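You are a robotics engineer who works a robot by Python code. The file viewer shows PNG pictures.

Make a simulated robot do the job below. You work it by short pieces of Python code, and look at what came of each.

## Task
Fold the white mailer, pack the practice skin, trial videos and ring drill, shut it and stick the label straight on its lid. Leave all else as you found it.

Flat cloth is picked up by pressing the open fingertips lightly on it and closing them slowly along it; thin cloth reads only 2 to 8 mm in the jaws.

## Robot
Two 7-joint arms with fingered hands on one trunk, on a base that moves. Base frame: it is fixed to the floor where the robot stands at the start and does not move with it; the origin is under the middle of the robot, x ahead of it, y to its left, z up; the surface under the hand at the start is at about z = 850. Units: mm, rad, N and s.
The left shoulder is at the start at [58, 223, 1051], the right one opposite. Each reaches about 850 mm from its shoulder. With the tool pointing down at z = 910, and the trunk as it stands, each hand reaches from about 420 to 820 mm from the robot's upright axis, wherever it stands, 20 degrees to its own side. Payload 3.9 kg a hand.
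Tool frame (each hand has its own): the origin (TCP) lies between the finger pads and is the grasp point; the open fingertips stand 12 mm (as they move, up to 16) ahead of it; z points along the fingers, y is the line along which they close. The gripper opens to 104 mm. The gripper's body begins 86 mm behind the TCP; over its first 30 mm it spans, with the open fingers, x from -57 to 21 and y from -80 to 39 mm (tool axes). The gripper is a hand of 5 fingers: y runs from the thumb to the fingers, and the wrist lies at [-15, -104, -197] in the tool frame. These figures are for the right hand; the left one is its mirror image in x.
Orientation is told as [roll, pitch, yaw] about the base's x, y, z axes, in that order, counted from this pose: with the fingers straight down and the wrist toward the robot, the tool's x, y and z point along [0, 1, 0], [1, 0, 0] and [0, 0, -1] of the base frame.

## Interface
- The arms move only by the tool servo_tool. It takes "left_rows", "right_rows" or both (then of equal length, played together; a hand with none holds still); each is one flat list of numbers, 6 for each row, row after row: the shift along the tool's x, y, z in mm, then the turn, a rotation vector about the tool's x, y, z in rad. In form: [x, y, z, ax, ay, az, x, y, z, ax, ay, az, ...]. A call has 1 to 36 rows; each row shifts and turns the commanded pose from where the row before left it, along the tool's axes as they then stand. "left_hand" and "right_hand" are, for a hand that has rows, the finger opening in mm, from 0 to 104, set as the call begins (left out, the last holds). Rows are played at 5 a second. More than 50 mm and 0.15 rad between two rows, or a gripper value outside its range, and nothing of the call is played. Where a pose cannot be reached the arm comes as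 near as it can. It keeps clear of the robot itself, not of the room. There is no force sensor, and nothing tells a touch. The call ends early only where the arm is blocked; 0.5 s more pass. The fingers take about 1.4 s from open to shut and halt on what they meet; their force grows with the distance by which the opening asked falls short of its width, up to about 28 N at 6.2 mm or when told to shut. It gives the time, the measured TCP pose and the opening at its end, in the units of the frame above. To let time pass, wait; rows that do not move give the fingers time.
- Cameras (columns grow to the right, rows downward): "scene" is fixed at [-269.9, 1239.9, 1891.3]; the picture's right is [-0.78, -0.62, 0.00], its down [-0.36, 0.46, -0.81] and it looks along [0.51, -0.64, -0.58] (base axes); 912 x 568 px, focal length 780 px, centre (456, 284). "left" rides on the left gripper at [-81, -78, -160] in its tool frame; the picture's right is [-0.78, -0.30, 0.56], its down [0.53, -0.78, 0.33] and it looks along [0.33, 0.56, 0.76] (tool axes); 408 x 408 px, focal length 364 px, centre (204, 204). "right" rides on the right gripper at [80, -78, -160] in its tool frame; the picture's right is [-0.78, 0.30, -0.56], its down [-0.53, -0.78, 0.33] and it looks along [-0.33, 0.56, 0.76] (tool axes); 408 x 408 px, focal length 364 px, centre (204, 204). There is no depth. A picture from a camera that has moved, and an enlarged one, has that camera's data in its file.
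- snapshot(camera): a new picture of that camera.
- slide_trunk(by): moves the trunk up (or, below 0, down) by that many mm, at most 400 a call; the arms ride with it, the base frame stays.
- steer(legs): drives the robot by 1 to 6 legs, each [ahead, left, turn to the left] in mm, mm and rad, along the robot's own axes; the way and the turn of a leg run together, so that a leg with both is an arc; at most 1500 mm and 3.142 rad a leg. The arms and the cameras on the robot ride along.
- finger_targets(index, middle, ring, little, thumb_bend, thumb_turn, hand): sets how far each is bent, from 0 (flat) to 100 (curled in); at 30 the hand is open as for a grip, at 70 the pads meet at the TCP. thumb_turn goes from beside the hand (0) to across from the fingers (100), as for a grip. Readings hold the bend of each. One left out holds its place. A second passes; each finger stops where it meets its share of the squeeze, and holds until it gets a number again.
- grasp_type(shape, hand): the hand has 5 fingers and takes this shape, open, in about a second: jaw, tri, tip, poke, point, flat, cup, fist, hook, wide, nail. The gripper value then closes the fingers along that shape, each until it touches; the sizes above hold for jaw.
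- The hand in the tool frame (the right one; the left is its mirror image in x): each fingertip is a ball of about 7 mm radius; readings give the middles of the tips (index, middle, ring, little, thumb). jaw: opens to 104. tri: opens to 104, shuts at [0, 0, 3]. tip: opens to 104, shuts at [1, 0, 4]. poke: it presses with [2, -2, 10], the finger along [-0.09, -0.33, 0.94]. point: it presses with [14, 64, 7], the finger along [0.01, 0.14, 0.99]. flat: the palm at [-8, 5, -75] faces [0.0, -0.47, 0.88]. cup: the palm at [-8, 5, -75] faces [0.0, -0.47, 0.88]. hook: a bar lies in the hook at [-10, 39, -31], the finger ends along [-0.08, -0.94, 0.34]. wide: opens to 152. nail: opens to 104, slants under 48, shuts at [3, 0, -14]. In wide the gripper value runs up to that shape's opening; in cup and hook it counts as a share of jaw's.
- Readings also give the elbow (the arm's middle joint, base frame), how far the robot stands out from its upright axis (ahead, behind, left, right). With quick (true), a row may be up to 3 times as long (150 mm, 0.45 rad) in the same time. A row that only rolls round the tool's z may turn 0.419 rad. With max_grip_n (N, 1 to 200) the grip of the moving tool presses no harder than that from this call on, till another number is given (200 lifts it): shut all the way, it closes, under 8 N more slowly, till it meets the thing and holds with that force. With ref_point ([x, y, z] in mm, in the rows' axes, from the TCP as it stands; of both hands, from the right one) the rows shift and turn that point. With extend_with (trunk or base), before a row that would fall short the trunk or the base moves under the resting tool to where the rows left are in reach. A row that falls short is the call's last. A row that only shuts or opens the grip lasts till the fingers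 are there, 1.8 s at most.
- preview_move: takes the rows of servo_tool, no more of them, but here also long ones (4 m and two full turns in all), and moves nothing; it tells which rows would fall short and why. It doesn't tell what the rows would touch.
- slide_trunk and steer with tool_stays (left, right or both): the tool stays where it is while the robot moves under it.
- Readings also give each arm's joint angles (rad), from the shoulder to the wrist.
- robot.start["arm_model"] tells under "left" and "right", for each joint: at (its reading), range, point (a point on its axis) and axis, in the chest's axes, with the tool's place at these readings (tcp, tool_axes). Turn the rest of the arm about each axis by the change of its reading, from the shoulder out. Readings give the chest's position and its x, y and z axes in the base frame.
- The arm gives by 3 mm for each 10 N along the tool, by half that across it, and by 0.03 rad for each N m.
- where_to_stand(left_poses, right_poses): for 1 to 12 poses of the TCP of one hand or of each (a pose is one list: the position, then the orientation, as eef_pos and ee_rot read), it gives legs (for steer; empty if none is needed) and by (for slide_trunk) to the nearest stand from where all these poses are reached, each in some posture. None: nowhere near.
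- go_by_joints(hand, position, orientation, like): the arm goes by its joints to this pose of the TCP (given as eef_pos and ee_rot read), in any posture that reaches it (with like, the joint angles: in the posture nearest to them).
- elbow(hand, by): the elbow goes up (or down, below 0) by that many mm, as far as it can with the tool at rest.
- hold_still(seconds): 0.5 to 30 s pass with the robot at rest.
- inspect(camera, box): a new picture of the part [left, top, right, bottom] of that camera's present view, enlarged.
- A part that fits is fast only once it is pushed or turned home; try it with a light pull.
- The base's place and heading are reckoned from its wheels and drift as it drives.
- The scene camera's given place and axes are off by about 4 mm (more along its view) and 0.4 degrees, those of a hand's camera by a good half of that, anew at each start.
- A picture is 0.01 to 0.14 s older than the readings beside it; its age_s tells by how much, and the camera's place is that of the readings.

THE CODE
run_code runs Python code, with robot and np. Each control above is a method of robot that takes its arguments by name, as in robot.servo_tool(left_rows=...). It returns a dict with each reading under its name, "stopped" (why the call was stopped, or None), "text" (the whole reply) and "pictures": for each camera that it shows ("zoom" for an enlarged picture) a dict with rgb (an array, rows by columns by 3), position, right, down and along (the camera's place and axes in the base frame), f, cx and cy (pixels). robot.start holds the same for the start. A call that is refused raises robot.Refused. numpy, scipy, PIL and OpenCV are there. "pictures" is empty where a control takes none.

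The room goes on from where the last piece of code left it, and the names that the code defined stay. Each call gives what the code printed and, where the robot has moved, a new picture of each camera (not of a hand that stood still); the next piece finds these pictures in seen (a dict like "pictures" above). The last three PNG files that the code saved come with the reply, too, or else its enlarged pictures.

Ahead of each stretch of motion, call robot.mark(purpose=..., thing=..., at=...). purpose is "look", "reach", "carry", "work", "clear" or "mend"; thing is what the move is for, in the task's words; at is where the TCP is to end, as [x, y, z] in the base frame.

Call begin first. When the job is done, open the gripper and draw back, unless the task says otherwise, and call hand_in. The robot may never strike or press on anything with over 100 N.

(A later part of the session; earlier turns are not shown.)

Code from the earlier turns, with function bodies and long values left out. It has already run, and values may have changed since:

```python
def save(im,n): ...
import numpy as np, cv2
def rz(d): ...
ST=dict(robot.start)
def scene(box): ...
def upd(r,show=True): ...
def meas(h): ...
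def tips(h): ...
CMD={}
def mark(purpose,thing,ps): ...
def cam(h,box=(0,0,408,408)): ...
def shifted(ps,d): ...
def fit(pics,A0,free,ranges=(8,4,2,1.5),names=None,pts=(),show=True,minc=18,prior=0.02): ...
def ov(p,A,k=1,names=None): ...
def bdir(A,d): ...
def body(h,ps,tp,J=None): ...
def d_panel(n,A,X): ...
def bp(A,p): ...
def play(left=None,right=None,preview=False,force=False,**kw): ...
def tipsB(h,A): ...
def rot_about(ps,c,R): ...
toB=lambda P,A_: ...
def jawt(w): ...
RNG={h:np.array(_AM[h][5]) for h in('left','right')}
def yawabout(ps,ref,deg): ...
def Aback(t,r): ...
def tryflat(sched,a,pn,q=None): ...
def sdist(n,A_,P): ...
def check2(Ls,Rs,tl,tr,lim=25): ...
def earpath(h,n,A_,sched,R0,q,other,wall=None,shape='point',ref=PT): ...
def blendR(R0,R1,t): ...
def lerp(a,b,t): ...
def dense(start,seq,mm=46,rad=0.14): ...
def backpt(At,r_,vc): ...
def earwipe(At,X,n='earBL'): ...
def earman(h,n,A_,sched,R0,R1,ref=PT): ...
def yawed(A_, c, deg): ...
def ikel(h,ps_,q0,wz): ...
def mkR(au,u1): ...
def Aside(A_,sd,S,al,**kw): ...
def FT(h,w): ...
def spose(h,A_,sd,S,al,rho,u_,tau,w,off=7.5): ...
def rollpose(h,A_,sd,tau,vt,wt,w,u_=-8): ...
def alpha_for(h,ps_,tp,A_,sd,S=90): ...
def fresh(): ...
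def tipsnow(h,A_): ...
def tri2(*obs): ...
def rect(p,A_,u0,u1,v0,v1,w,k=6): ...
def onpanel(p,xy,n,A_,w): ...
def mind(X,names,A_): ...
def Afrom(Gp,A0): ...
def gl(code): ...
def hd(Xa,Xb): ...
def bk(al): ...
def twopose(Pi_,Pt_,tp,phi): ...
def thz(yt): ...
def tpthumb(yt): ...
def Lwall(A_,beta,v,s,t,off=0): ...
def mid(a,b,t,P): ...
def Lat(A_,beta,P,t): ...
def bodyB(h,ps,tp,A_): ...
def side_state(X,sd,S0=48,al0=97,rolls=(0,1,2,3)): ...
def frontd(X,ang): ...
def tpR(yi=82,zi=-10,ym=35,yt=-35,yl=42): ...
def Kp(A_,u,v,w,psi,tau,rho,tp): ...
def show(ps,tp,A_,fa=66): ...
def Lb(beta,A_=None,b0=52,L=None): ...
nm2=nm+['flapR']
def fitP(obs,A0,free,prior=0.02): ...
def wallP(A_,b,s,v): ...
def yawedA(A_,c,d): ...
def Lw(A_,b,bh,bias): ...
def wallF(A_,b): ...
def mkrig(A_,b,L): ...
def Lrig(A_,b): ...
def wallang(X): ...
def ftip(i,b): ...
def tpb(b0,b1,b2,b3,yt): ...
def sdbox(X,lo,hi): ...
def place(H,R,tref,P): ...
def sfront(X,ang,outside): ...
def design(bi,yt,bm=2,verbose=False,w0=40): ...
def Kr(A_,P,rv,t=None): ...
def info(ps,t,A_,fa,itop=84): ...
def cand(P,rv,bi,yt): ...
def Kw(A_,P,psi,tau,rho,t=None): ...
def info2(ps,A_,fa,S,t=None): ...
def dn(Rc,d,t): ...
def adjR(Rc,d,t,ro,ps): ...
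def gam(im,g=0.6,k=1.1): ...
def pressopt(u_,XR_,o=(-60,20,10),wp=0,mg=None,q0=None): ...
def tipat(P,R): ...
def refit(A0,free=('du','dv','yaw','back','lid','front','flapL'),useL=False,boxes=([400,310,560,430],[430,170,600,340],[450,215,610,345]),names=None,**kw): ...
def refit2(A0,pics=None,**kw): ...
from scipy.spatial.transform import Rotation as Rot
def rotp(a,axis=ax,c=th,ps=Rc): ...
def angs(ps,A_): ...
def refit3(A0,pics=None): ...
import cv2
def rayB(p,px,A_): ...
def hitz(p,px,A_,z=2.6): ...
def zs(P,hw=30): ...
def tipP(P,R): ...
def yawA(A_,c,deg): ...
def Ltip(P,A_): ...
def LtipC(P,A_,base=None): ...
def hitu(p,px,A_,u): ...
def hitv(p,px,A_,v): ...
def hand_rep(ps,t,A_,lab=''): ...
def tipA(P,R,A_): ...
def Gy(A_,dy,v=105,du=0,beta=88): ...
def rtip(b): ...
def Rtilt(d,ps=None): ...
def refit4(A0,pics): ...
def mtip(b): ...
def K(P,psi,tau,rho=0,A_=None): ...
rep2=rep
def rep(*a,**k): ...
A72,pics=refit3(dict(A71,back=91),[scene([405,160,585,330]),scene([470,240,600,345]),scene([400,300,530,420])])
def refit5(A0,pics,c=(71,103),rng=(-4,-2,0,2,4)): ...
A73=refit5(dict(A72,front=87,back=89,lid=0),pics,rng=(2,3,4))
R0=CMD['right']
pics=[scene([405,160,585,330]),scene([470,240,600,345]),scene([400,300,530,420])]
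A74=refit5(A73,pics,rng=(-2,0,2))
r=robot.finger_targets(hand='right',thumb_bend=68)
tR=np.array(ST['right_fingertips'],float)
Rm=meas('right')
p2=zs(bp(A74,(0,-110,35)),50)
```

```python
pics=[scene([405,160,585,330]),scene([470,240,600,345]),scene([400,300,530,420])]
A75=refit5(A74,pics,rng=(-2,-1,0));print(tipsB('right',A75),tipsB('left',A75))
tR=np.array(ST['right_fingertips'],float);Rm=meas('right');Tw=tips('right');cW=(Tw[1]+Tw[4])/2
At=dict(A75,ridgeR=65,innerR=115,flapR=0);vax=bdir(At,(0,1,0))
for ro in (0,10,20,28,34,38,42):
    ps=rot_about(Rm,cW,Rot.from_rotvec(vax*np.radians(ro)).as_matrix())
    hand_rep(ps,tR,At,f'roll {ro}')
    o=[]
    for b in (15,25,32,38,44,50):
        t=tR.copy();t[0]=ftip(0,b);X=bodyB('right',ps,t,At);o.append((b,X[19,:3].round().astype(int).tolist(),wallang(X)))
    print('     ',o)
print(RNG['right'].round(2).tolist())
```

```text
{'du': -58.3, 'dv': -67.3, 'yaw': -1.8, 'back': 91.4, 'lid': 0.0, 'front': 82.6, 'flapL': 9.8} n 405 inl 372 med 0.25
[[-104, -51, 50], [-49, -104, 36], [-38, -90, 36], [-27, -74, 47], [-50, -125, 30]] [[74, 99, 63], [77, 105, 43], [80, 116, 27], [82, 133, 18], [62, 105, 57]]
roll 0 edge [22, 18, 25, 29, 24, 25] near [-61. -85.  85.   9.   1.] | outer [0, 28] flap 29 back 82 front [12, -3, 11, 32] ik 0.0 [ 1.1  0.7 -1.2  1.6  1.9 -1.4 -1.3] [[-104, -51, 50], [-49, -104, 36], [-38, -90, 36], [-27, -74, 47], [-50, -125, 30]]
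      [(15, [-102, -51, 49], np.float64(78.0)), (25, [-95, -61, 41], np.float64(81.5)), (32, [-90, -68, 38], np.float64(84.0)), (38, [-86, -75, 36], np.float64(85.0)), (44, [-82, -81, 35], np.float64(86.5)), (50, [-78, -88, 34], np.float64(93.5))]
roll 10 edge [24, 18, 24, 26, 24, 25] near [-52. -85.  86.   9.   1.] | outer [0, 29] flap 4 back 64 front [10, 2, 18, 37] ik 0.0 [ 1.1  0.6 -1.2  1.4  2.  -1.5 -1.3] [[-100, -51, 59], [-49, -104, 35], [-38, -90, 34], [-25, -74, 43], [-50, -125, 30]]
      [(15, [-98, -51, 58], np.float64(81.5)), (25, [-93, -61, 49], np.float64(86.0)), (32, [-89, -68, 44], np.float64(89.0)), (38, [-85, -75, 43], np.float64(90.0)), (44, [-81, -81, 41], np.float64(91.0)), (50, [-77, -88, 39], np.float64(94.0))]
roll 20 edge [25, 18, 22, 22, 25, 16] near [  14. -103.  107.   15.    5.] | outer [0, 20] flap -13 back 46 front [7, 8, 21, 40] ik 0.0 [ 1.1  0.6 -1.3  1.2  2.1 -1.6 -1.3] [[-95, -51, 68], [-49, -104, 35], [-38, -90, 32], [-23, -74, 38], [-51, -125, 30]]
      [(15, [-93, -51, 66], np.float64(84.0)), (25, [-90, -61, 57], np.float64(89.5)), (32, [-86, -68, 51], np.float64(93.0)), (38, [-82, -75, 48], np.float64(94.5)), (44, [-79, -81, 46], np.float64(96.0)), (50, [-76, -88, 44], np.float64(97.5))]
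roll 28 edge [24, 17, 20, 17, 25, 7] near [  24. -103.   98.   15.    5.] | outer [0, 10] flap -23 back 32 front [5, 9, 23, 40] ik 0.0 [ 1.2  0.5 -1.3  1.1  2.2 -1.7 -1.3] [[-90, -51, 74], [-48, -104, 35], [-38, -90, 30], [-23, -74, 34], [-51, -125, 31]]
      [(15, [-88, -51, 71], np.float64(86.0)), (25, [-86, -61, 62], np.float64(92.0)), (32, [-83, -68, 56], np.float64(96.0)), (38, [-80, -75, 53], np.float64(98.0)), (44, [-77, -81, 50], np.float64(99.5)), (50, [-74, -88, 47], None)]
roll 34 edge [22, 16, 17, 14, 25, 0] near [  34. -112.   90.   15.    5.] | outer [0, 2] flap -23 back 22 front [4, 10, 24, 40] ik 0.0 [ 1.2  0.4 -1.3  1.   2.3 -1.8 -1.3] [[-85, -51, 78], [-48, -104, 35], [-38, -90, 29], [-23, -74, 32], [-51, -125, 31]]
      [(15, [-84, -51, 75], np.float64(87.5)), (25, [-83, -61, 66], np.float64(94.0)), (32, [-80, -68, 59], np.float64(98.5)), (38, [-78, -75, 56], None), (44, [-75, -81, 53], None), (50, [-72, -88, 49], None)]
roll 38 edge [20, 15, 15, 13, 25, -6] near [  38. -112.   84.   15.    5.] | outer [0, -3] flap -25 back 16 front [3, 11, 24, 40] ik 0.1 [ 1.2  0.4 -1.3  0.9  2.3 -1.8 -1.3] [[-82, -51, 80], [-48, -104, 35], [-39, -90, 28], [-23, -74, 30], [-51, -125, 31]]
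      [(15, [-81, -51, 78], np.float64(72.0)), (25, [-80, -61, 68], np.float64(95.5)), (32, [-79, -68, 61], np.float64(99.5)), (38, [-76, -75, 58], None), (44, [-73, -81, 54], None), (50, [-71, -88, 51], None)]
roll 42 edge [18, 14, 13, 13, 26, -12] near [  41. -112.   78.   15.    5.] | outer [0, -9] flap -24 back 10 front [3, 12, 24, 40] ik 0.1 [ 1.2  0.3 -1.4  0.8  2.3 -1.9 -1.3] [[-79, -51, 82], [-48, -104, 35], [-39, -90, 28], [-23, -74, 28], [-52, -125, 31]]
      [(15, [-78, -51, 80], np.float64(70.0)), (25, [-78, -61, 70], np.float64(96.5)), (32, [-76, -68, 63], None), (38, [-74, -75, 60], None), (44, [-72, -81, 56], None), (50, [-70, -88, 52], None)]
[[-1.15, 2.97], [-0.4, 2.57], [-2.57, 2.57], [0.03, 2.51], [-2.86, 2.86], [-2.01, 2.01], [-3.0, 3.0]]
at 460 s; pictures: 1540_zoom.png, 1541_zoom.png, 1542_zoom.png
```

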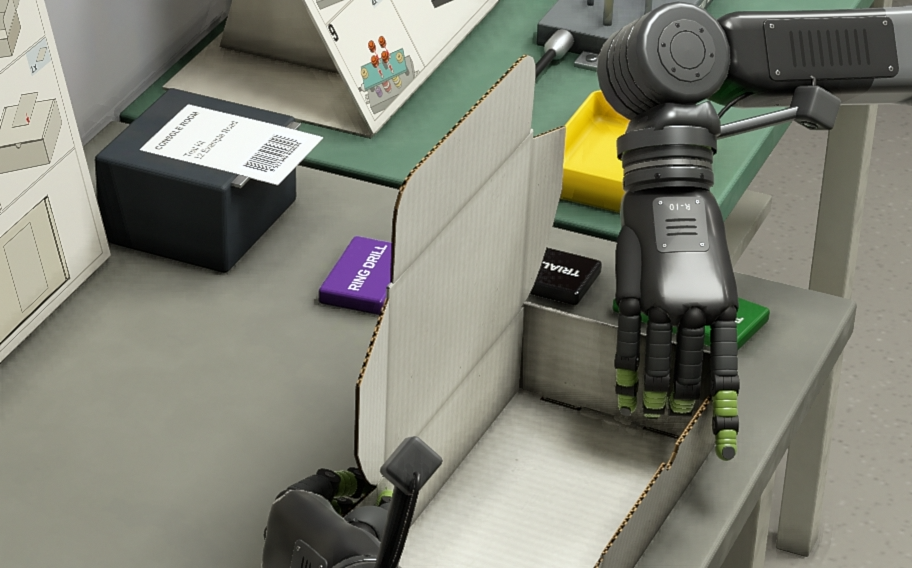

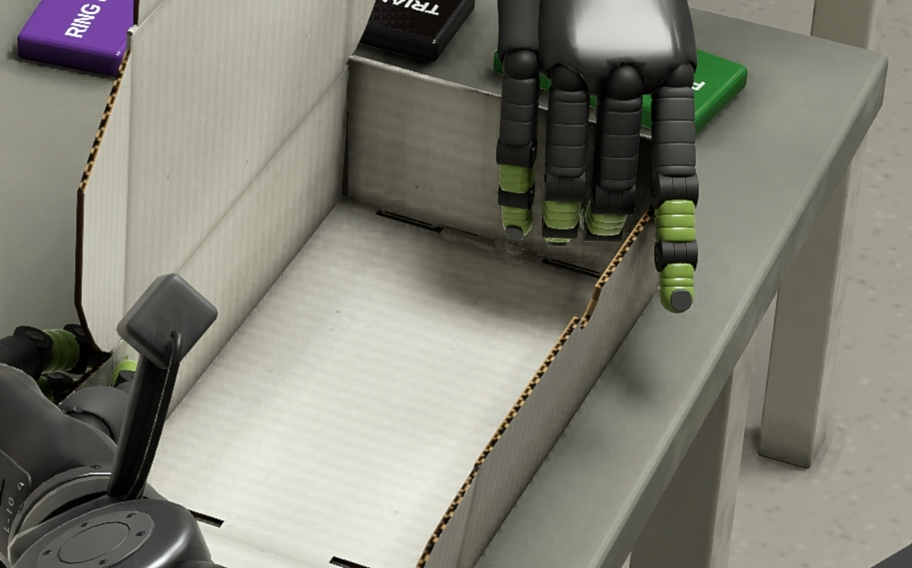

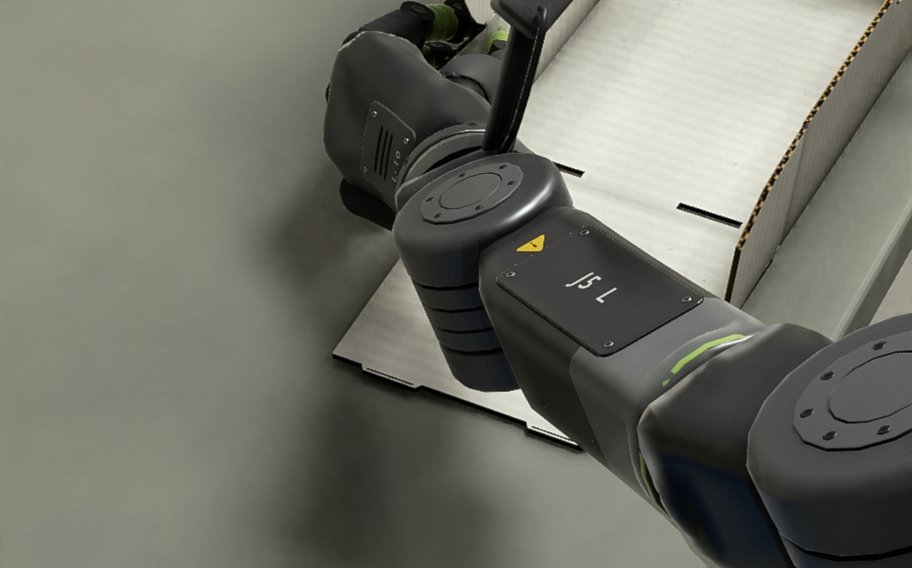

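```python
uax=bdir(At,(1,0,0))
def rolled(ro,ti,yw,ps=None,c=None):
    R=Rot.from_rotvec(vax*np.radians(ro)).as_matrix()@Rot.from_rotvec(uax*np.radians(ti)).as_matrix()@rz(-yw)
    return rot_about(ps or Rm,cW if c is None else c,R)
for yw,ti in ((10,8),(15,8),(20,4),(15,14),(20,10),(28,6)):
  for ro in (33,):
    ps=rolled(ro,ti,yw);hand_rep(ps,tR,At,f'yaw {yw} tilt {ti} roll {ro}')
    o=[]
    for b in (0,8,15,25,32):
        t=tR.copy();t[0]=ftip(0,b);X=bodyB('right',ps,t,At);o.append((b,X[19,:3].round().astype(int).tolist(),wallang(X)))
    print('     ',o)
save(np.zeros((8,8,3),np.uint8),'z.png')
```

```text
yaw 10 tilt 8 roll 33 edge [21, 10, 8, 1, 33, -2] near [  29. -113.   89.   15.    5.] | outer [-1, 0] flap 0 back 27 front [-2, 16, 30, 49] ik 0.0 [ 1.   0.5 -1.1  1.1  2.2 -1.6 -1.2] [[-71, -45, 79], [-46, -105, 35], [-33, -93, 30], [-15, -81, 32], [-53, -124, 31]]
      [(0, [-66, -34, 99], np.float64(65.0)), (8, [-68, -40, 86], np.float64(66.0)), (15, [-70, -46, 76], np.float64(97.5)), (25, [-70, -56, 67], None), (32, [-70, -63, 60], None)]
yaw 15 tilt 8 roll 33 edge [21, 10, 6, -1, 33, -2] near [  30. -116.   88.   15.    5.] | outer [-1, 0] flap 4 back 27 front [0, 18, 31, 51] ik 0.0 [ 1.   0.6 -1.1  1.2  2.2 -1.6 -1.1] [[-65, -42, 76], [-45, -105, 35], [-32, -95, 28], [-12, -84, 31], [-54, -124, 31]]
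      [(0, [-59, -30, 95], np.float64(65.5)), (8, [-62, -37, 82], np.float64(74.5)), (15, [-64, -43, 73], None), (25, [-66, -53, 64], None), (32, [-65, -60, 58], None)]
yaw 20 tilt 4 roll 33 edge [21, 12, 7, 0, 29, -3] near [  30. -113.   87.   15.    5.] | outer [-1, -1] flap 0 back 26 front [1, 18, 32, 52] ik 0.0 [ 1.   0.6 -1.1  1.2  2.1 -1.5 -1. ] [[-62, -37, 68], [-45, -105, 34], [-31, -96, 26], [-11, -86, 27], [-54, -124, 32]]
      [(0, [-56, -24, 86], np.float64(71.5)), (8, [-59, -31, 74], None), (15, [-61, -39, 66], None), (25, [-63, -49, 57], None), (32, [-63, -57, 52], None)]
yaw 15 tilt 14 roll 33 edge [20, 5, 1, -6, 37, 3] near [  20. -109.   79.    9.    3.] | outer [-1, 1] flap 17 back 28 front [6, 19, 32, 53] ik 0.0 [ 0.9  0.6 -1.   1.2  2.2 -1.6 -1.1] [[-61, -45, 82], [-45, -106, 35], [-31, -96, 30], [-11, -86, 33], [-55, -123, 30]]
      [(0, [-55, -35, 103], np.float64(65.5)), (8, [-58, -41, 89], np.float64(67.5)), (15, [-60, -46, 79], np.float64(81.5)), (25, [-62, -55, 69], None), (32, [-62, -62, 63], None)]
yaw 20 tilt 10 roll 33 edge [20, 7, 2, -5, 34, 0] near [  21. -107.   77.    9.    3.] | outer [-1, 0] flap 12 back 27 front [6, 19, 33, 53] ik 0.0 [ 0.9  0.6 -1.   1.3  2.1 -1.5 -1. ] [[-58, -40, 75], [-44, -106, 34], [-30, -97, 28], [-10, -87, 29], [-55, -123, 31]]
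      [(0, [-51, -28, 94], np.float64(66.5)), (8, [-54, -35, 81], np.float64(80.0)), (15, [-57, -41, 72], None), (25, [-59, -51, 63], None), (32, [-60, -59, 57], None)]
yaw 28 tilt 6 roll 33 edge [20, 9, 2, -7, 30, 0] near [  25. -110.   78.    9.    3.] | outer [-1, -1] flap 10 back 26 front [12, 20, 34, 55] ik 0.0 [ 1.   0.6 -1.   1.3  2.1 -1.5 -0.8] [[-51, -35, 64], [-44, -106, 33], [-29, -99, 25], [-8, -91, 25], [-56, -123, 33]]
      [(0, [-43, -21, 82], np.float64(81.5)), (8, [-47, -29, 70], None), (15, [-50, -36, 62], None), (25, [-54, -47, 54], None), (32, [-55, -55, 49], None)]
at 460 s; pictures: z.png
```

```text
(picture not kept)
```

```python
for yw,ti,ro in ((0,10,31),(0,14,30),(0,14,26),(0,18,26),(4,12,30),(-4,16,30)):
    ps=rolled(ro,ti,yw);hand_rep(ps,tR,At,f'yaw {yw} tilt {ti} roll {ro}')
    o=[]
    for b in (15,20,25,30,35):
        t=tR.copy();t[0]=ftip(0,b);X=bodyB('right',ps,t,At);o.append((b,X[19,:3].round().astype(int).tolist(),wallang(X)))
    Xw=body('right',ps,tR);d=d_panel('flapR',At,Xw);print('     ',o,toB(Xw[d.argmin()],At).round(),Xw[d.argmin(),3:])
save(np.zeros((8,8,3),np.uint8),'z.png')
```

```text
yaw 0 tilt 10 roll 31 edge [23, 10, 11, 7, 34, 2] near [  25. -110.   94.   15.    5.] | outer [0, 5] flap -2 back 31 front [7, 12, 26, 44] ik 0.0 [ 1.   0.5 -1.2  1.1  2.3 -1.7 -1.4] [[-82, -55, 85], [-47, -105, 37], [-36, -91, 33], [-19, -77, 39], [-52, -124, 29]]
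      [(15, [-81, -55, 83], np.float64(63.0)), (20, [-80, -59, 77], np.float64(75.0)), (25, [-80, -63, 72], np.float64(92.0)), (30, [-78, -67, 66], np.float64(95.5)), (35, [-76, -73, 62], np.float64(97.0))] [  44. -185.  113.] [38.  6.]
yaw 0 tilt 14 roll 30 edge [23, 8, 8, 5, 37, 5] near [  24. -116.   96.   15.    5.] | outer [-1, 6] flap 6 back 34 front [9, 12, 27, 45] ik 0.0 [ 1.   0.5 -1.1  1.1  2.3 -1.7 -1.4] [[-81, -57, 88], [-47, -105, 37], [-35, -92, 35], [-18, -79, 42], [-52, -124, 29]]
      [(15, [-80, -57, 86], np.float64(62.5)), (20, [-79, -61, 80], np.float64(67.5)), (25, [-79, -65, 74], np.float64(91.5)), (30, [-77, -68, 68], np.float64(95.0)), (35, [-76, -73, 64], np.float64(97.0))] [  40. -193.  110.] [38.  6.]
yaw 0 tilt 14 roll 26 edge [23, 9, 10, 8, 37, 9] near [  5. -98.  89.   9.   3.] | outer [-1, 11] flap 8 back 40 front [10, 11, 26, 44] ik 0.0 [ 1.   0.6 -1.1  1.2  2.2 -1.7 -1.4] [[-84, -57, 86], [-47, -105, 37], [-36, -92, 36], [-19, -79, 44], [-52, -124, 28]]
      [(15, [-83, -57, 83], np.float64(60.0)), (20, [-82, -61, 78], np.float64(70.0)), (25, [-81, -65, 72], np.float64(90.0)), (30, [-80, -68, 66], np.float64(93.5)), (35, [-78, -73, 63], np.float64(95.0))] [  34. -193.  116.] [38.  6.]
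yaw 0 tilt 18 roll 26 edge [23, 6, 8, 6, 40, 11] near [   6. -103.   90.    9.    3.] | outer [-1, 12] flap 16 back 42 front [11, 12, 27, 45] ik 0.0 [ 0.9  0.6 -1.   1.2  2.2 -1.7 -1.4] [[-83, -59, 89], [-47, -106, 38], [-35, -93, 37], [-18, -81, 46], [-52, -123, 28]]
      [(15, [-82, -59, 87], np.float64(60.0)), (20, [-81, -63, 81], np.float64(63.5)), (25, [-80, -66, 75], np.float64(89.5)), (30, [-78, -69, 69], np.float64(93.5)), (35, [-76, -75, 65], np.float64(95.0))] [  32. -201.  111.] [38.  6.]
yaw 4 tilt 12 roll 30 edge [23, 9, 9, 4, 36, 3] near [  25. -115.   95.   15.    5.] | outer [-1, 5] flap 5 back 33 front [5, 14, 29, 47] ik 0.0 [ 1.   0.6 -1.1  1.1  2.2 -1.7 -1.3] [[-77, -52, 85], [-47, -105, 36], [-34, -92, 33], [-17, -80, 39], [-53, -124, 29]]
      [(15, [-76, -53, 82], np.float64(65.5)), (20, [-76, -57, 77], np.float64(92.0)), (25, [-76, -61, 71], np.float64(95.0)), (30, [-75, -65, 66], np.float64(98.0)), (35, [-73, -70, 62], np.float64(99.5))] [  38. -192.  114.] [38.  6.]
yaw -4 tilt 16 roll 30 edge [23, 7, 8, 6, 39, 6] near [  11. -103.   90.    9.    3.] | outer [-1, 8] flap 7 back 35 front [13, 11, 26, 43] ik 0.0 [ 1.   0.5 -1.1  1.   2.3 -1.7 -1.5] [[-84, -62, 91], [-47, -106, 38], [-36, -91, 37], [-20, -78, 44], [-52, -123, 28]]
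      [(15, [-83, -62, 88], np.float64(62.5)), (20, [-82, -65, 83], np.float64(62.5)), (25, [-81, -69, 77], np.float64(75.5)), (30, [-80, -72, 71], np.float64(92.0)), (35, [-78, -77, 67], np.float64(94.5))] [  42. -194.  107.] [38.  6.]
at 460 s; pictures: z.png
```

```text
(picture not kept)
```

```python
r=robot.finger_targets(hand='right',index=26);upd(r,False)
print(ST['right_fingertips'],ST['right_bend'],tipsB('right',A75))
Tw=tips('right');cW=(Tw[1]+Tw[4])/2;R0=CMD['right']
seq=[rolled(29*f,12*min(1,f*1.3),0,ps=R0,c=cW) for f in (0.17,0.36,0.56,0.74,0.89,1)]
mark('work','white mailer',seq[-1])
play(right=dense(R0,seq))
print(ST['right_fingertips'],ST['right_bend'])
pics=[scene([405,160,585,330]),scene([470,240,600,345]),scene([400,300,530,420])]
A76=refit5(dict(A75,front=89),pics,rng=(-2,0,2));print(tipsB('right',A76),tipsB('left',A76))
save(ov(pics[0],A76,1),'a.png')
p2=zs(bp(A76,(0,-110,40)),50);save(gam(p2['rgb']),'c.png')
```

```text
[[7.9, 66.3, -0.4], [-10.1, 1.6, -1.7], [-27.6, 11.0, 0.7], [-45.7, 20.2, -9.3], [0.5, -14.6, 3.9]] [24.0, 73.0, 68.0, 59.0, 67.0, 100.0] [[-94, -58, 42], [-46, -105, 37], [-36, -88, 36], [-24, -72, 47], [-47, -124, 30]]
NOTE ["right joints allow a turn about the tool's z of: [4.712, -0.698]"]
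t 462.8
left [ 7.3 38.2 54.3] fingers 0.0  err [-1.8 -0.9  3.5] [-0.2 -0.2  0.1] q [ 1.13  0.89 -1.59  1.55 -0.06  0.24  2.6 ] elb [-300.  401.  240.]
right [-115.1 -179.7   39.9] fingers 66.5  err [ 0.4 -0.6  0.3] [ 0.3 -0.2  0.6] q [ 0.95  0.5  -0.95  1.1   2.14 -1.76 -1.33] elb [-257. -430.  171.]
[[8.1, 64.2, 0.8], [-8.9, 3.1, 0.0], [-27.6, 11.0, 0.7], [-45.7, 20.2, -9.3], [-1.8, -17.1, 5.3]] [26.0, 72.0, 68.0, 59.0, 67.0, 100.0]
{'du': -56.4, 'dv': -68.2, 'yaw': -0.9, 'back': 92.1, 'lid': -1.0, 'front': 89.7, 'flapL': 9.0} n 482 inl 420 med 0.29
[[-83, -63, 72], [-51, -106, 38], [-38, -90, 35], [-21, -76, 42], [-53, -124, 27]] [[74, 99, 63], [77, 105, 43], [80, 116, 27], [82, 133, 18], [62, 106, 57]]
at 463 s; pictures: scene, right, a.png, c.png
```

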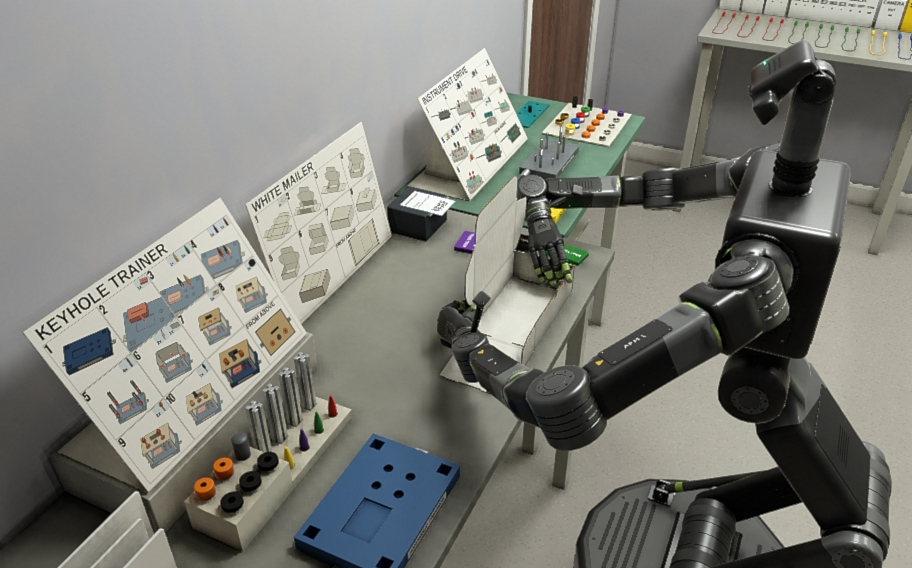

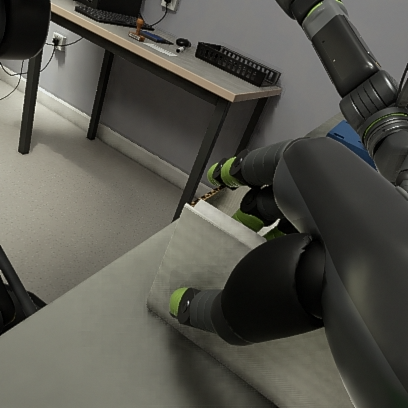

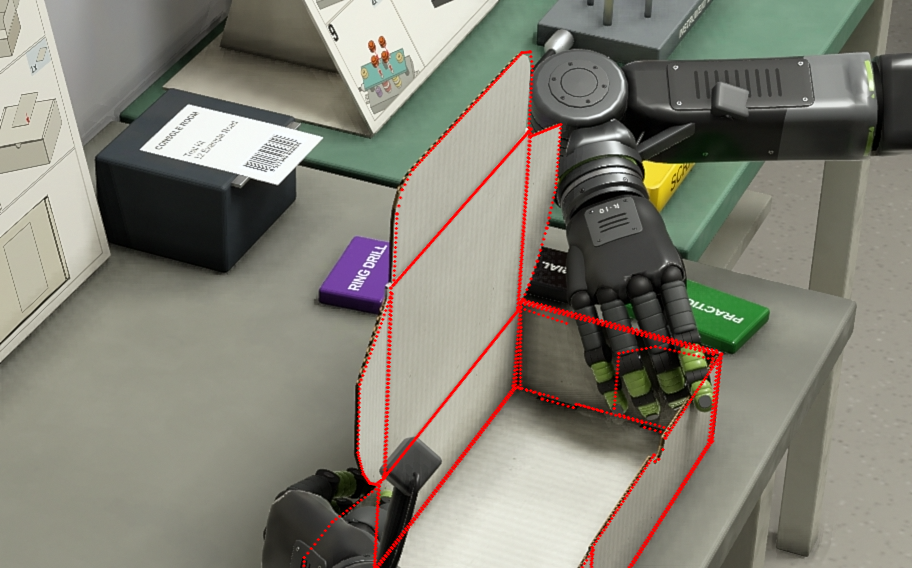

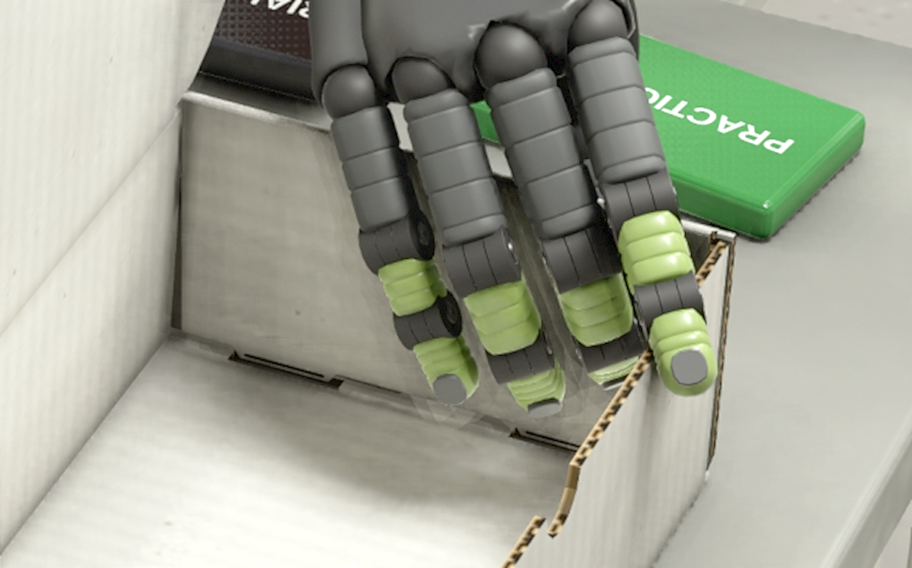

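```python
R0=CMD['right']
seq=[shifted(R0,(0,0,-d)) for d in (4,7,10)]
mark('work','white mailer',seq[-1])
r=play(right=seq)
print(ST['right_fingertips'],ST['right_bend'],tipsB('right',A76))
hand_rep(meas('right'),np.array(ST['right_fingertips'],float),A76)
p2=zs(bp(A76,(0,-110,40)),50);save(gam(p2['rgb']),'c.png')
pr=cam('right',(160,170,260,270));save(cv2.resize(gam(pr['rgb']),None,fx=2,fy=2,interpolation=cv2.INTER_CUBIC),'b.png')
```

```text
NOTE ["right joints allow a turn about the tool's z of: [4.712, -0.524]"]
t 463.9
left [ 7.  38.1 54.4] fingers 0.0  err [-2.  -1.   3.6] [-0.1 -0.2  0.2] q [ 1.13  0.89 -1.59  1.55 -0.06  0.24  2.6 ] elb [-303.  402.  238.]
right [-115.2 -178.4   35.5] fingers 67.4  err [0.3 0.7 5.9] [ 1.  -0.3  0.8] q [ 0.95  0.49 -0.95  1.08  2.13 -1.77 -1.35] elb [-257. -427.  167.]
[[7.3, 65.9, -0.1], [-9.0, 3.6, -0.3], [-27.6, 11.0, 0.7], [-45.7, 20.2, -9.3], [1.4, -16.0, 5.2]] [24.0, 72.0, 68.0, 59.0, 67.0, 100.0] [[-83, -61, 70], [-51, -104, 35], [-38, -88, 31], [-21, -75, 38], [-56, -123, 24]]
 edge [19, 9, 10, 6, 35, 2] near [  20. -111.   94.   15.    5.] | outer [-1, 5] flap 6 back 35 front [0, 8, 24, 42] ik 0.0 [ 1.   0.5 -1.1  1.1  2.3 -1.7 -1.4] [[-83, -61, 70], [-51, -104, 35], [-38, -88, 31], [-21, -75, 38], [-56, -123, 24]]
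at 464 s; pictures: scene, right, c.png, b.png
```

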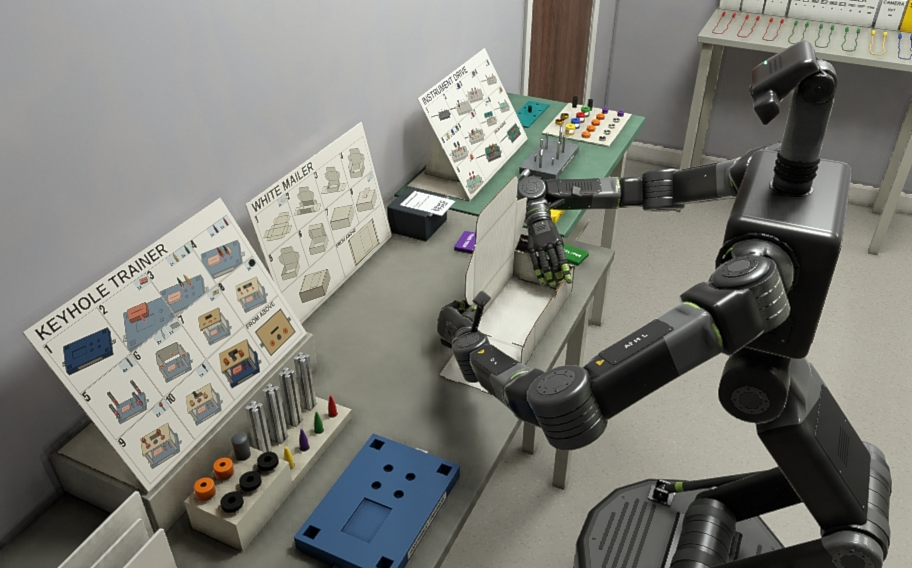

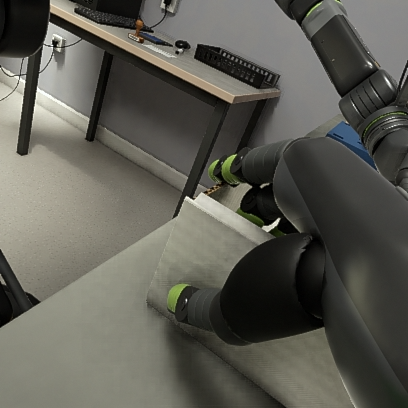

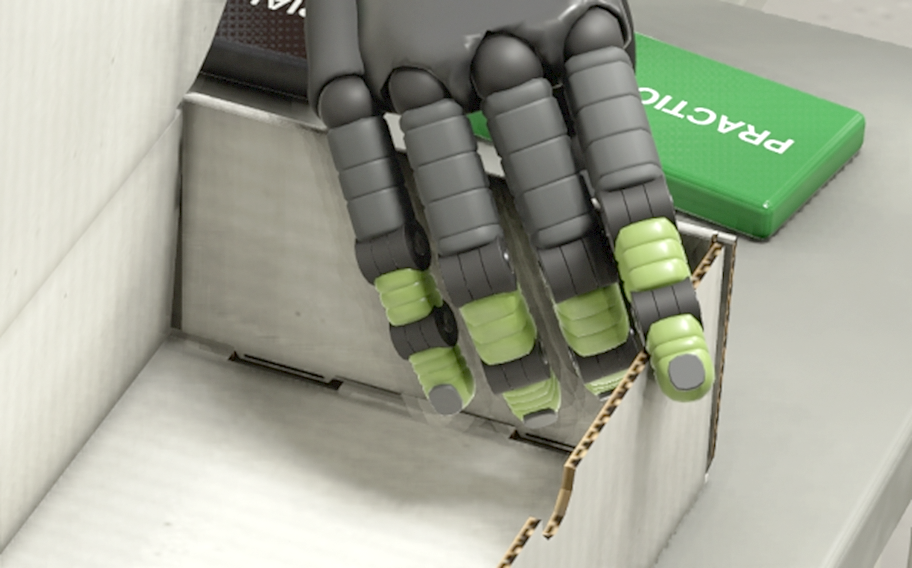

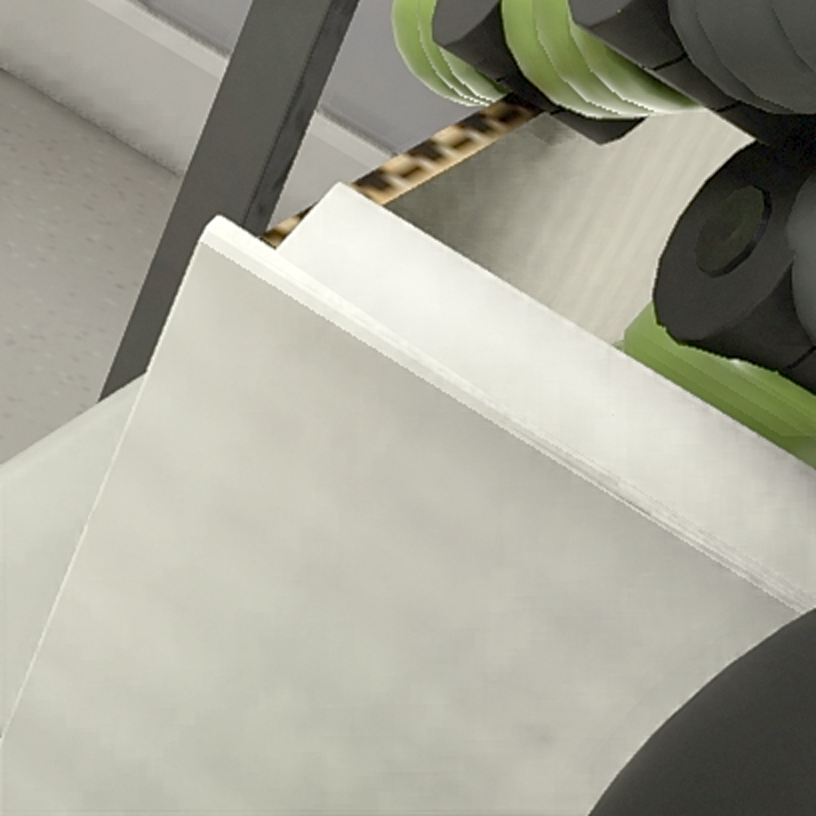

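```python
R0=CMD['right'];Tw=tips('right');cW=(Tw[1]+Tw[4])/2-[0,0,5]
seq=[rolled(a,a*0.25,0,ps=R0,c=cW) for a in (2,4,6)]
for s_ in seq[-1:]: hand_rep(shifted(s_,(0,0,6)),np.array(ST['right_fingertips'],float),A76)
mark('work','white mailer',seq[-1])
r=play(right=seq)
print(ST['right_fingertips'],ST['right_bend'],tipsB('right',A76))
hand_rep(meas('right'),np.array(ST['right_fingertips'],float),A76)
p2=zs(bp(A76,(0,-110,40)),50);save(gam(p2['rgb']),'c.png')
pr=cam('right',(160,170,260,270));save(cv2.resize(gam(pr['rgb']),None,fx=2,fy=2,interpolation=cv2.INTER_CUBIC),'b.png')
```

```text
edge [17, 6, 5, 0, 37, -5] near [  26. -114.   86.   15.    5.] | outer [0, -2] flap 7 back 27 front [-2, 10, 25, 43] ik 0.0 [ 1.   0.5 -1.1  1.   2.3 -1.8 -1.4] [[-78, -61, 73], [-51, -105, 34], [-38, -89, 30], [-21, -76, 35], [-57, -124, 24]]
NOTE ["right joints allow a turn about the tool's z of: [4.363, -0.349]"]
t 465.0
left [ 7.  38.1 54.4] fingers 0.0  err [-2.  -1.   3.6] [-0.1 -0.2  0.2] q [ 1.13  0.89 -1.59  1.55 -0.06  0.23  2.6 ] elb [-304.  403.  237.]
right [-114.3 -179.6   33.1] fingers 66.5  err [ 0.7 -0.4  3.1] [ 0.6 -0.6  1.1] q [ 0.97  0.45 -0.98  0.95  2.2  -1.83 -1.36] elb [-249. -413.  170.]
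[[10.2, 66.6, -0.9], [-11.6, 3.3, -1.6], [-27.6, 11.0, 0.7], [-45.7, 20.2, -9.3], [0.7, -13.8, 3.0]] [24.0, 72.0, 68.0, 59.0, 68.0, 100.0] [[-81, -64, 73], [-47, -104, 32], [-38, -89, 28], [-21, -76, 33], [-55, -123, 24]]
 edge [14, 4, 3, -2, 39, -7] near [  26. -113.   84.   15.    5.] | outer [-2, -4] flap 7 back 26 front [0, 12, 25, 43] ik 0.0 [ 1.   0.5 -1.1  0.9  2.3 -1.8 -1.4] [[-81, -64, 73], [-47, -104, 32], [-38, -89, 28], [-21, -76, 33], [-55, -123, 24]]
at 465 s; pictures: scene, right, c.png, b.png
```

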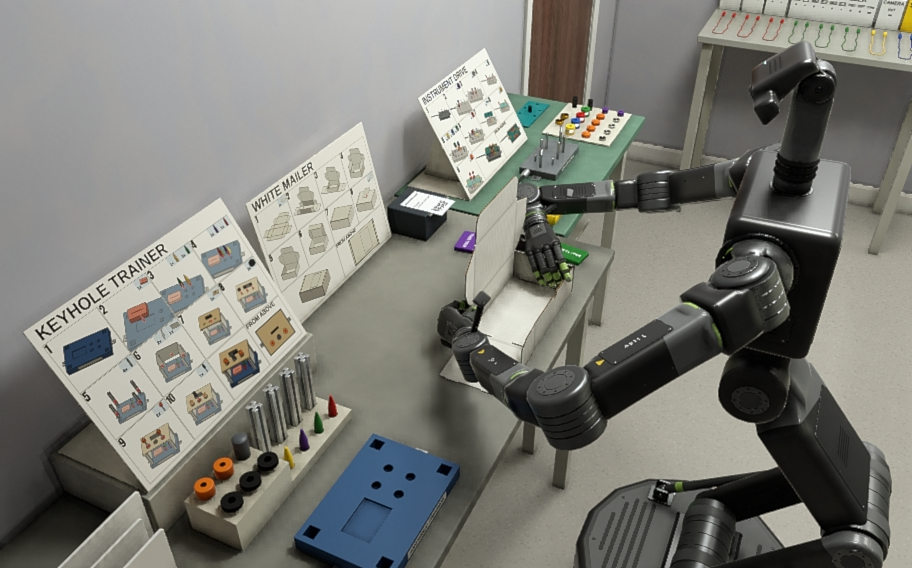

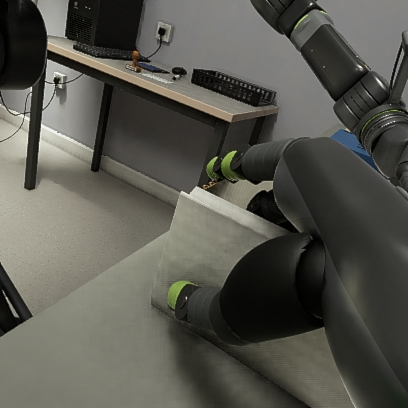

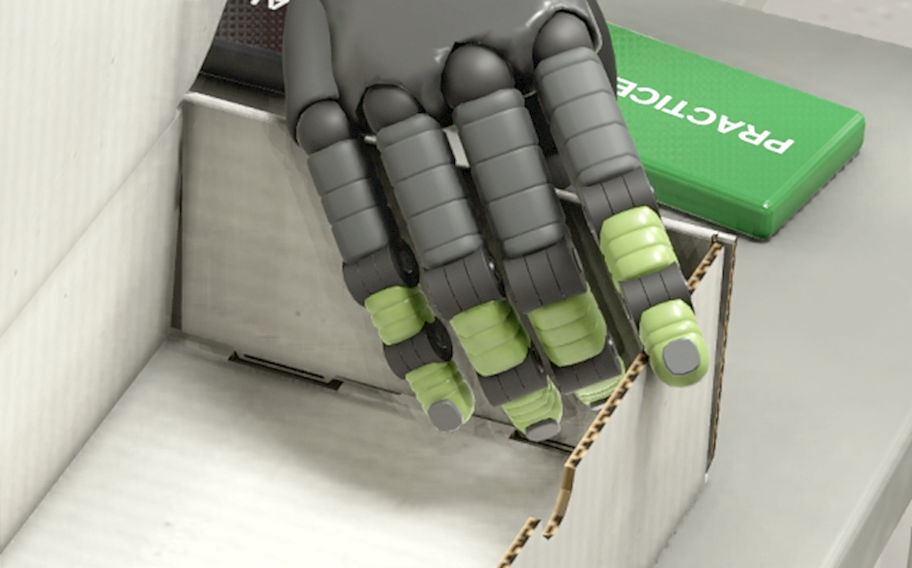

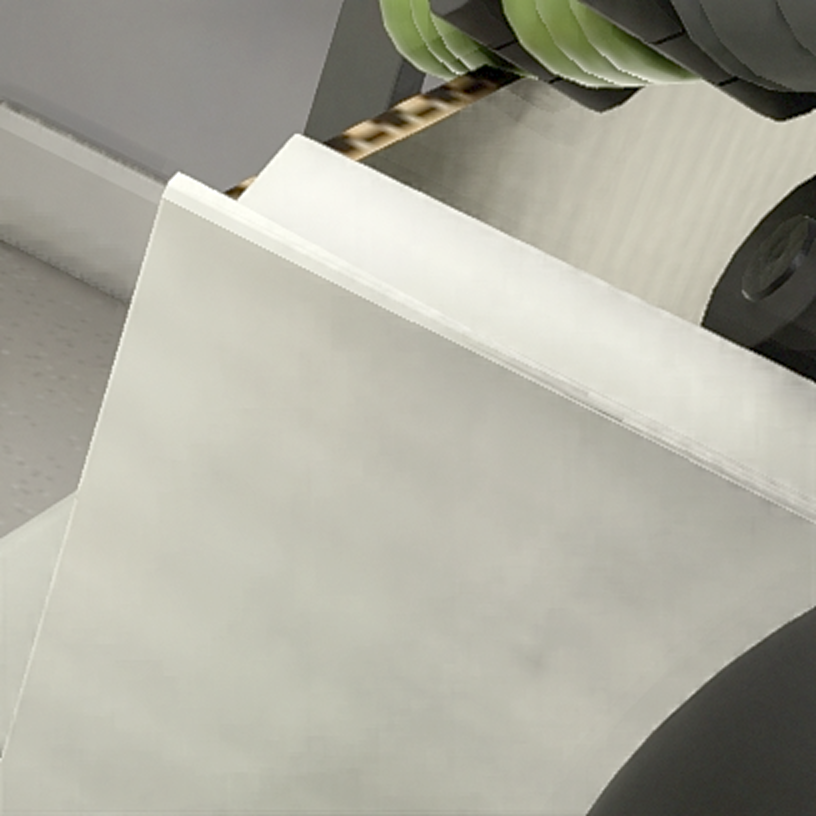

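```python
R0=CMD['right']
seq=[shifted(R0,(0,0,-d)) for d in (3,6,6)]
mark('work','white mailer',seq[-1])
r=play(right=seq)
print(ST['right_fingertips'],ST['right_bend'],tipsB('right',A76))
hand_rep(meas('right'),np.array(ST['right_fingertips'],float),A76)
p2=zs(bp(A76,(0,-110,40)),50);save(gam(p2['rgb']),'c.png')
pr=cam('right',(160,170,260,270));save(cv2.resize(gam(pr['rgb']),None,fx=2,fy=2,interpolation=cv2.INTER_CUBIC),'b.png')
pl=cam('left',(328,228,408,368));save(cv2.resize(gam(pl['rgb'],0.7,1),None,fx=2,fy=2,interpolation=cv2.INTER_CUBIC),'a.png')
```

```text
NOTE ["right joints allow a turn about the tool's z of: [4.363, -0.349]"]
t 465.7
left [ 6.9 38.2 54.4] fingers 0.0  err [-2.1 -1.   3.6] [-0.1 -0.2  0.2] q [ 1.13  0.89 -1.59  1.55 -0.06  0.23  2.6 ] elb [-300.  403.  240.]
right [-113.7 -179.9   32.2] fingers 66.5  err [ 1.2 -0.6  8.2] [ 0.7 -0.8  1.1] q [ 0.97  0.45 -0.98  0.95  2.19 -1.83 -1.37] elb [-249. -413.  170.]
[[10.1, 68.5, -1.3], [-11.1, 4.7, 0.0], [-27.6, 11.0, 0.7], [-45.7, 20.2, -9.3], [0.6, -12.5, 3.7]] [23.0, 72.0, 68.0, 59.0, 68.0, 100.0] [[-80, -63, 73], [-48, -103, 30], [-37, -90, 27], [-20, -76, 32], [-55, -122, 23]]
 edge [14, 4, 2, -2, 38, -7] near [  27. -113.   83.   15.    5.] | outer [-3, -5] flap 7 back 26 front [-1, 12, 26, 43] ik 0.0 [ 1.   0.5 -1.1  0.9  2.3 -1.8 -1.4] [[-80, -63, 73], [-48, -103, 30], [-37, -90, 27], [-20, -76, 32], [-55, -122, 23]]
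at 466 s; pictures: scene, c.png, b.png, a.png
```

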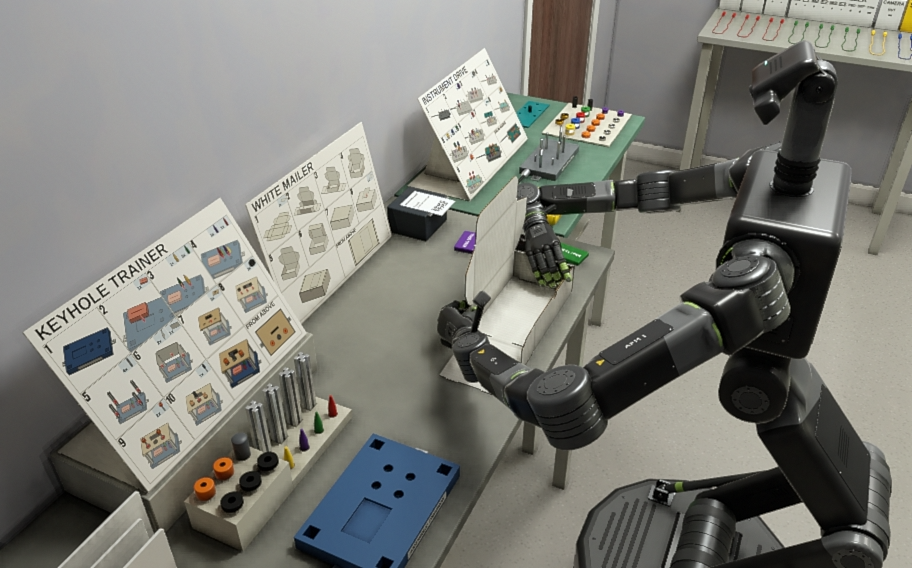

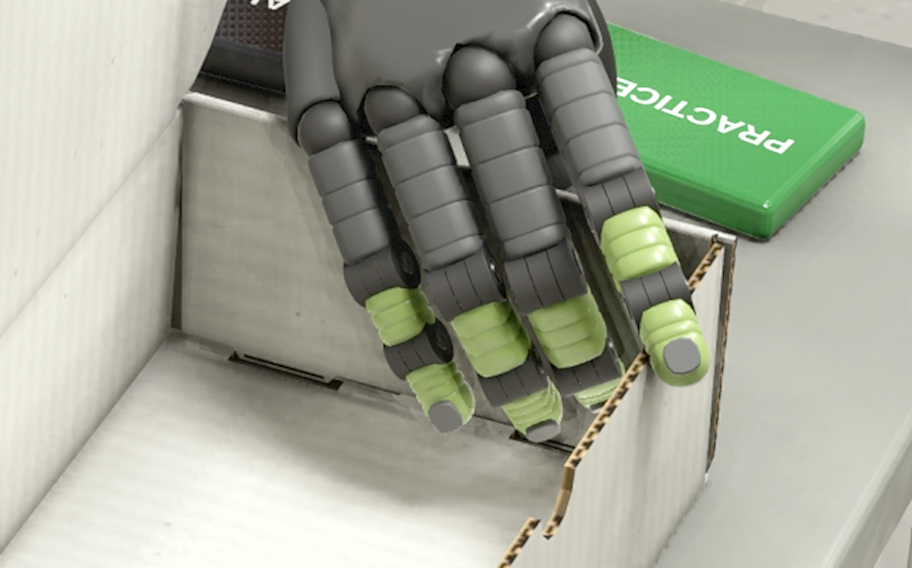

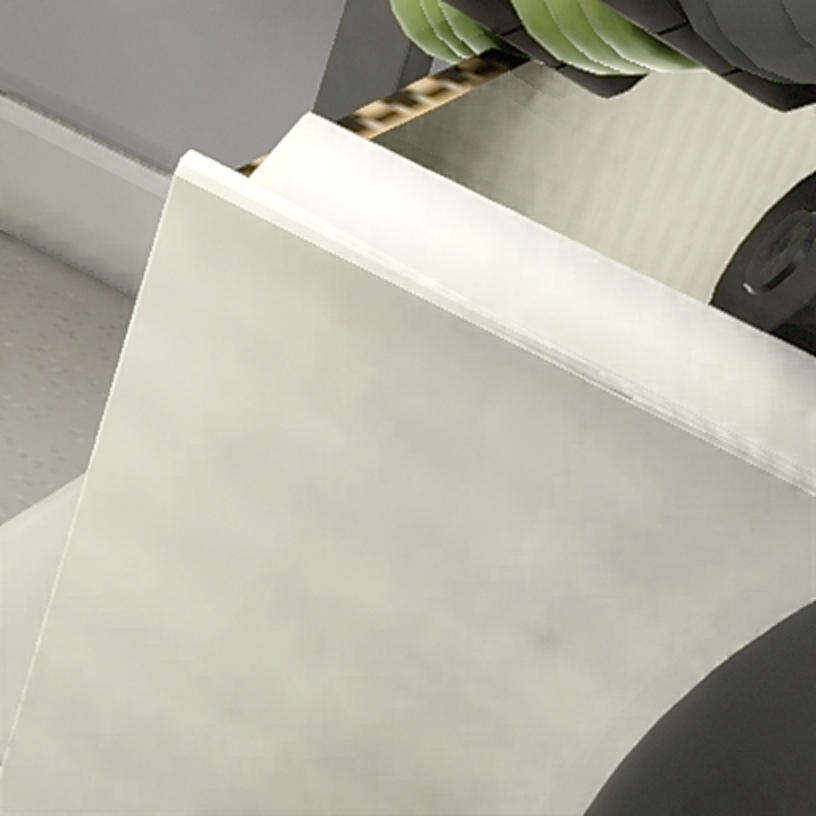

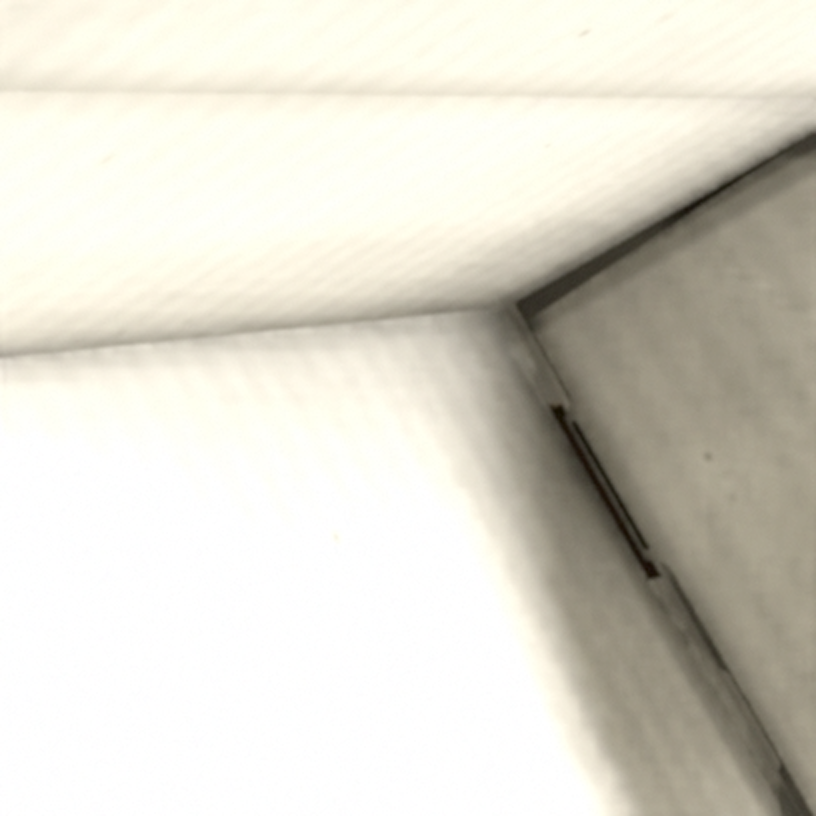

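```python
p1=zs(bp(A76,(55,-112,70)),20);save(gam(p1['rgb'],0.8,1),'a.png')
p2=zs(bp(A76,(-62,-112,70)),20);save(gam(p2['rgb'],0.8,1),'b.png')
pl2=cam('left',(358,278,408,348));save(cv2.resize(gam(pl2['rgb'],0.7,1),None,fx=2,fy=2,interpolation=cv2.INTER_CUBIC),'c.png')
for k,px in dict(ro=(250,178),ri=(310,112)).items(): print(k,hitu(pr,np.array(px)/2,A76,-68.5).round(1))
for k,px in dict(wo=(173,175),wi=(190,150),wlow=(3,765)).items(): print(k,hitu(pr,np.array(px)/2,A76,-72.5).round(1))
print(rayB(pr,(125,89),A76))
```

```text
ro [ -68.5 -121.4   76.4]
ri [ -68.5 -115.7   79.3]
wo [ -72.5 -123.    75.2]
wi [ -72.5 -121.7   76.5]
wlow [ -72.5 -123.3   32.6]
(array([  -5.36386195, -266.03704216,  144.3       ]), array([-0.36747126,  0.84195132, -0.39507322]))
at 466 s; pictures: a.png, b.png, c.png
```

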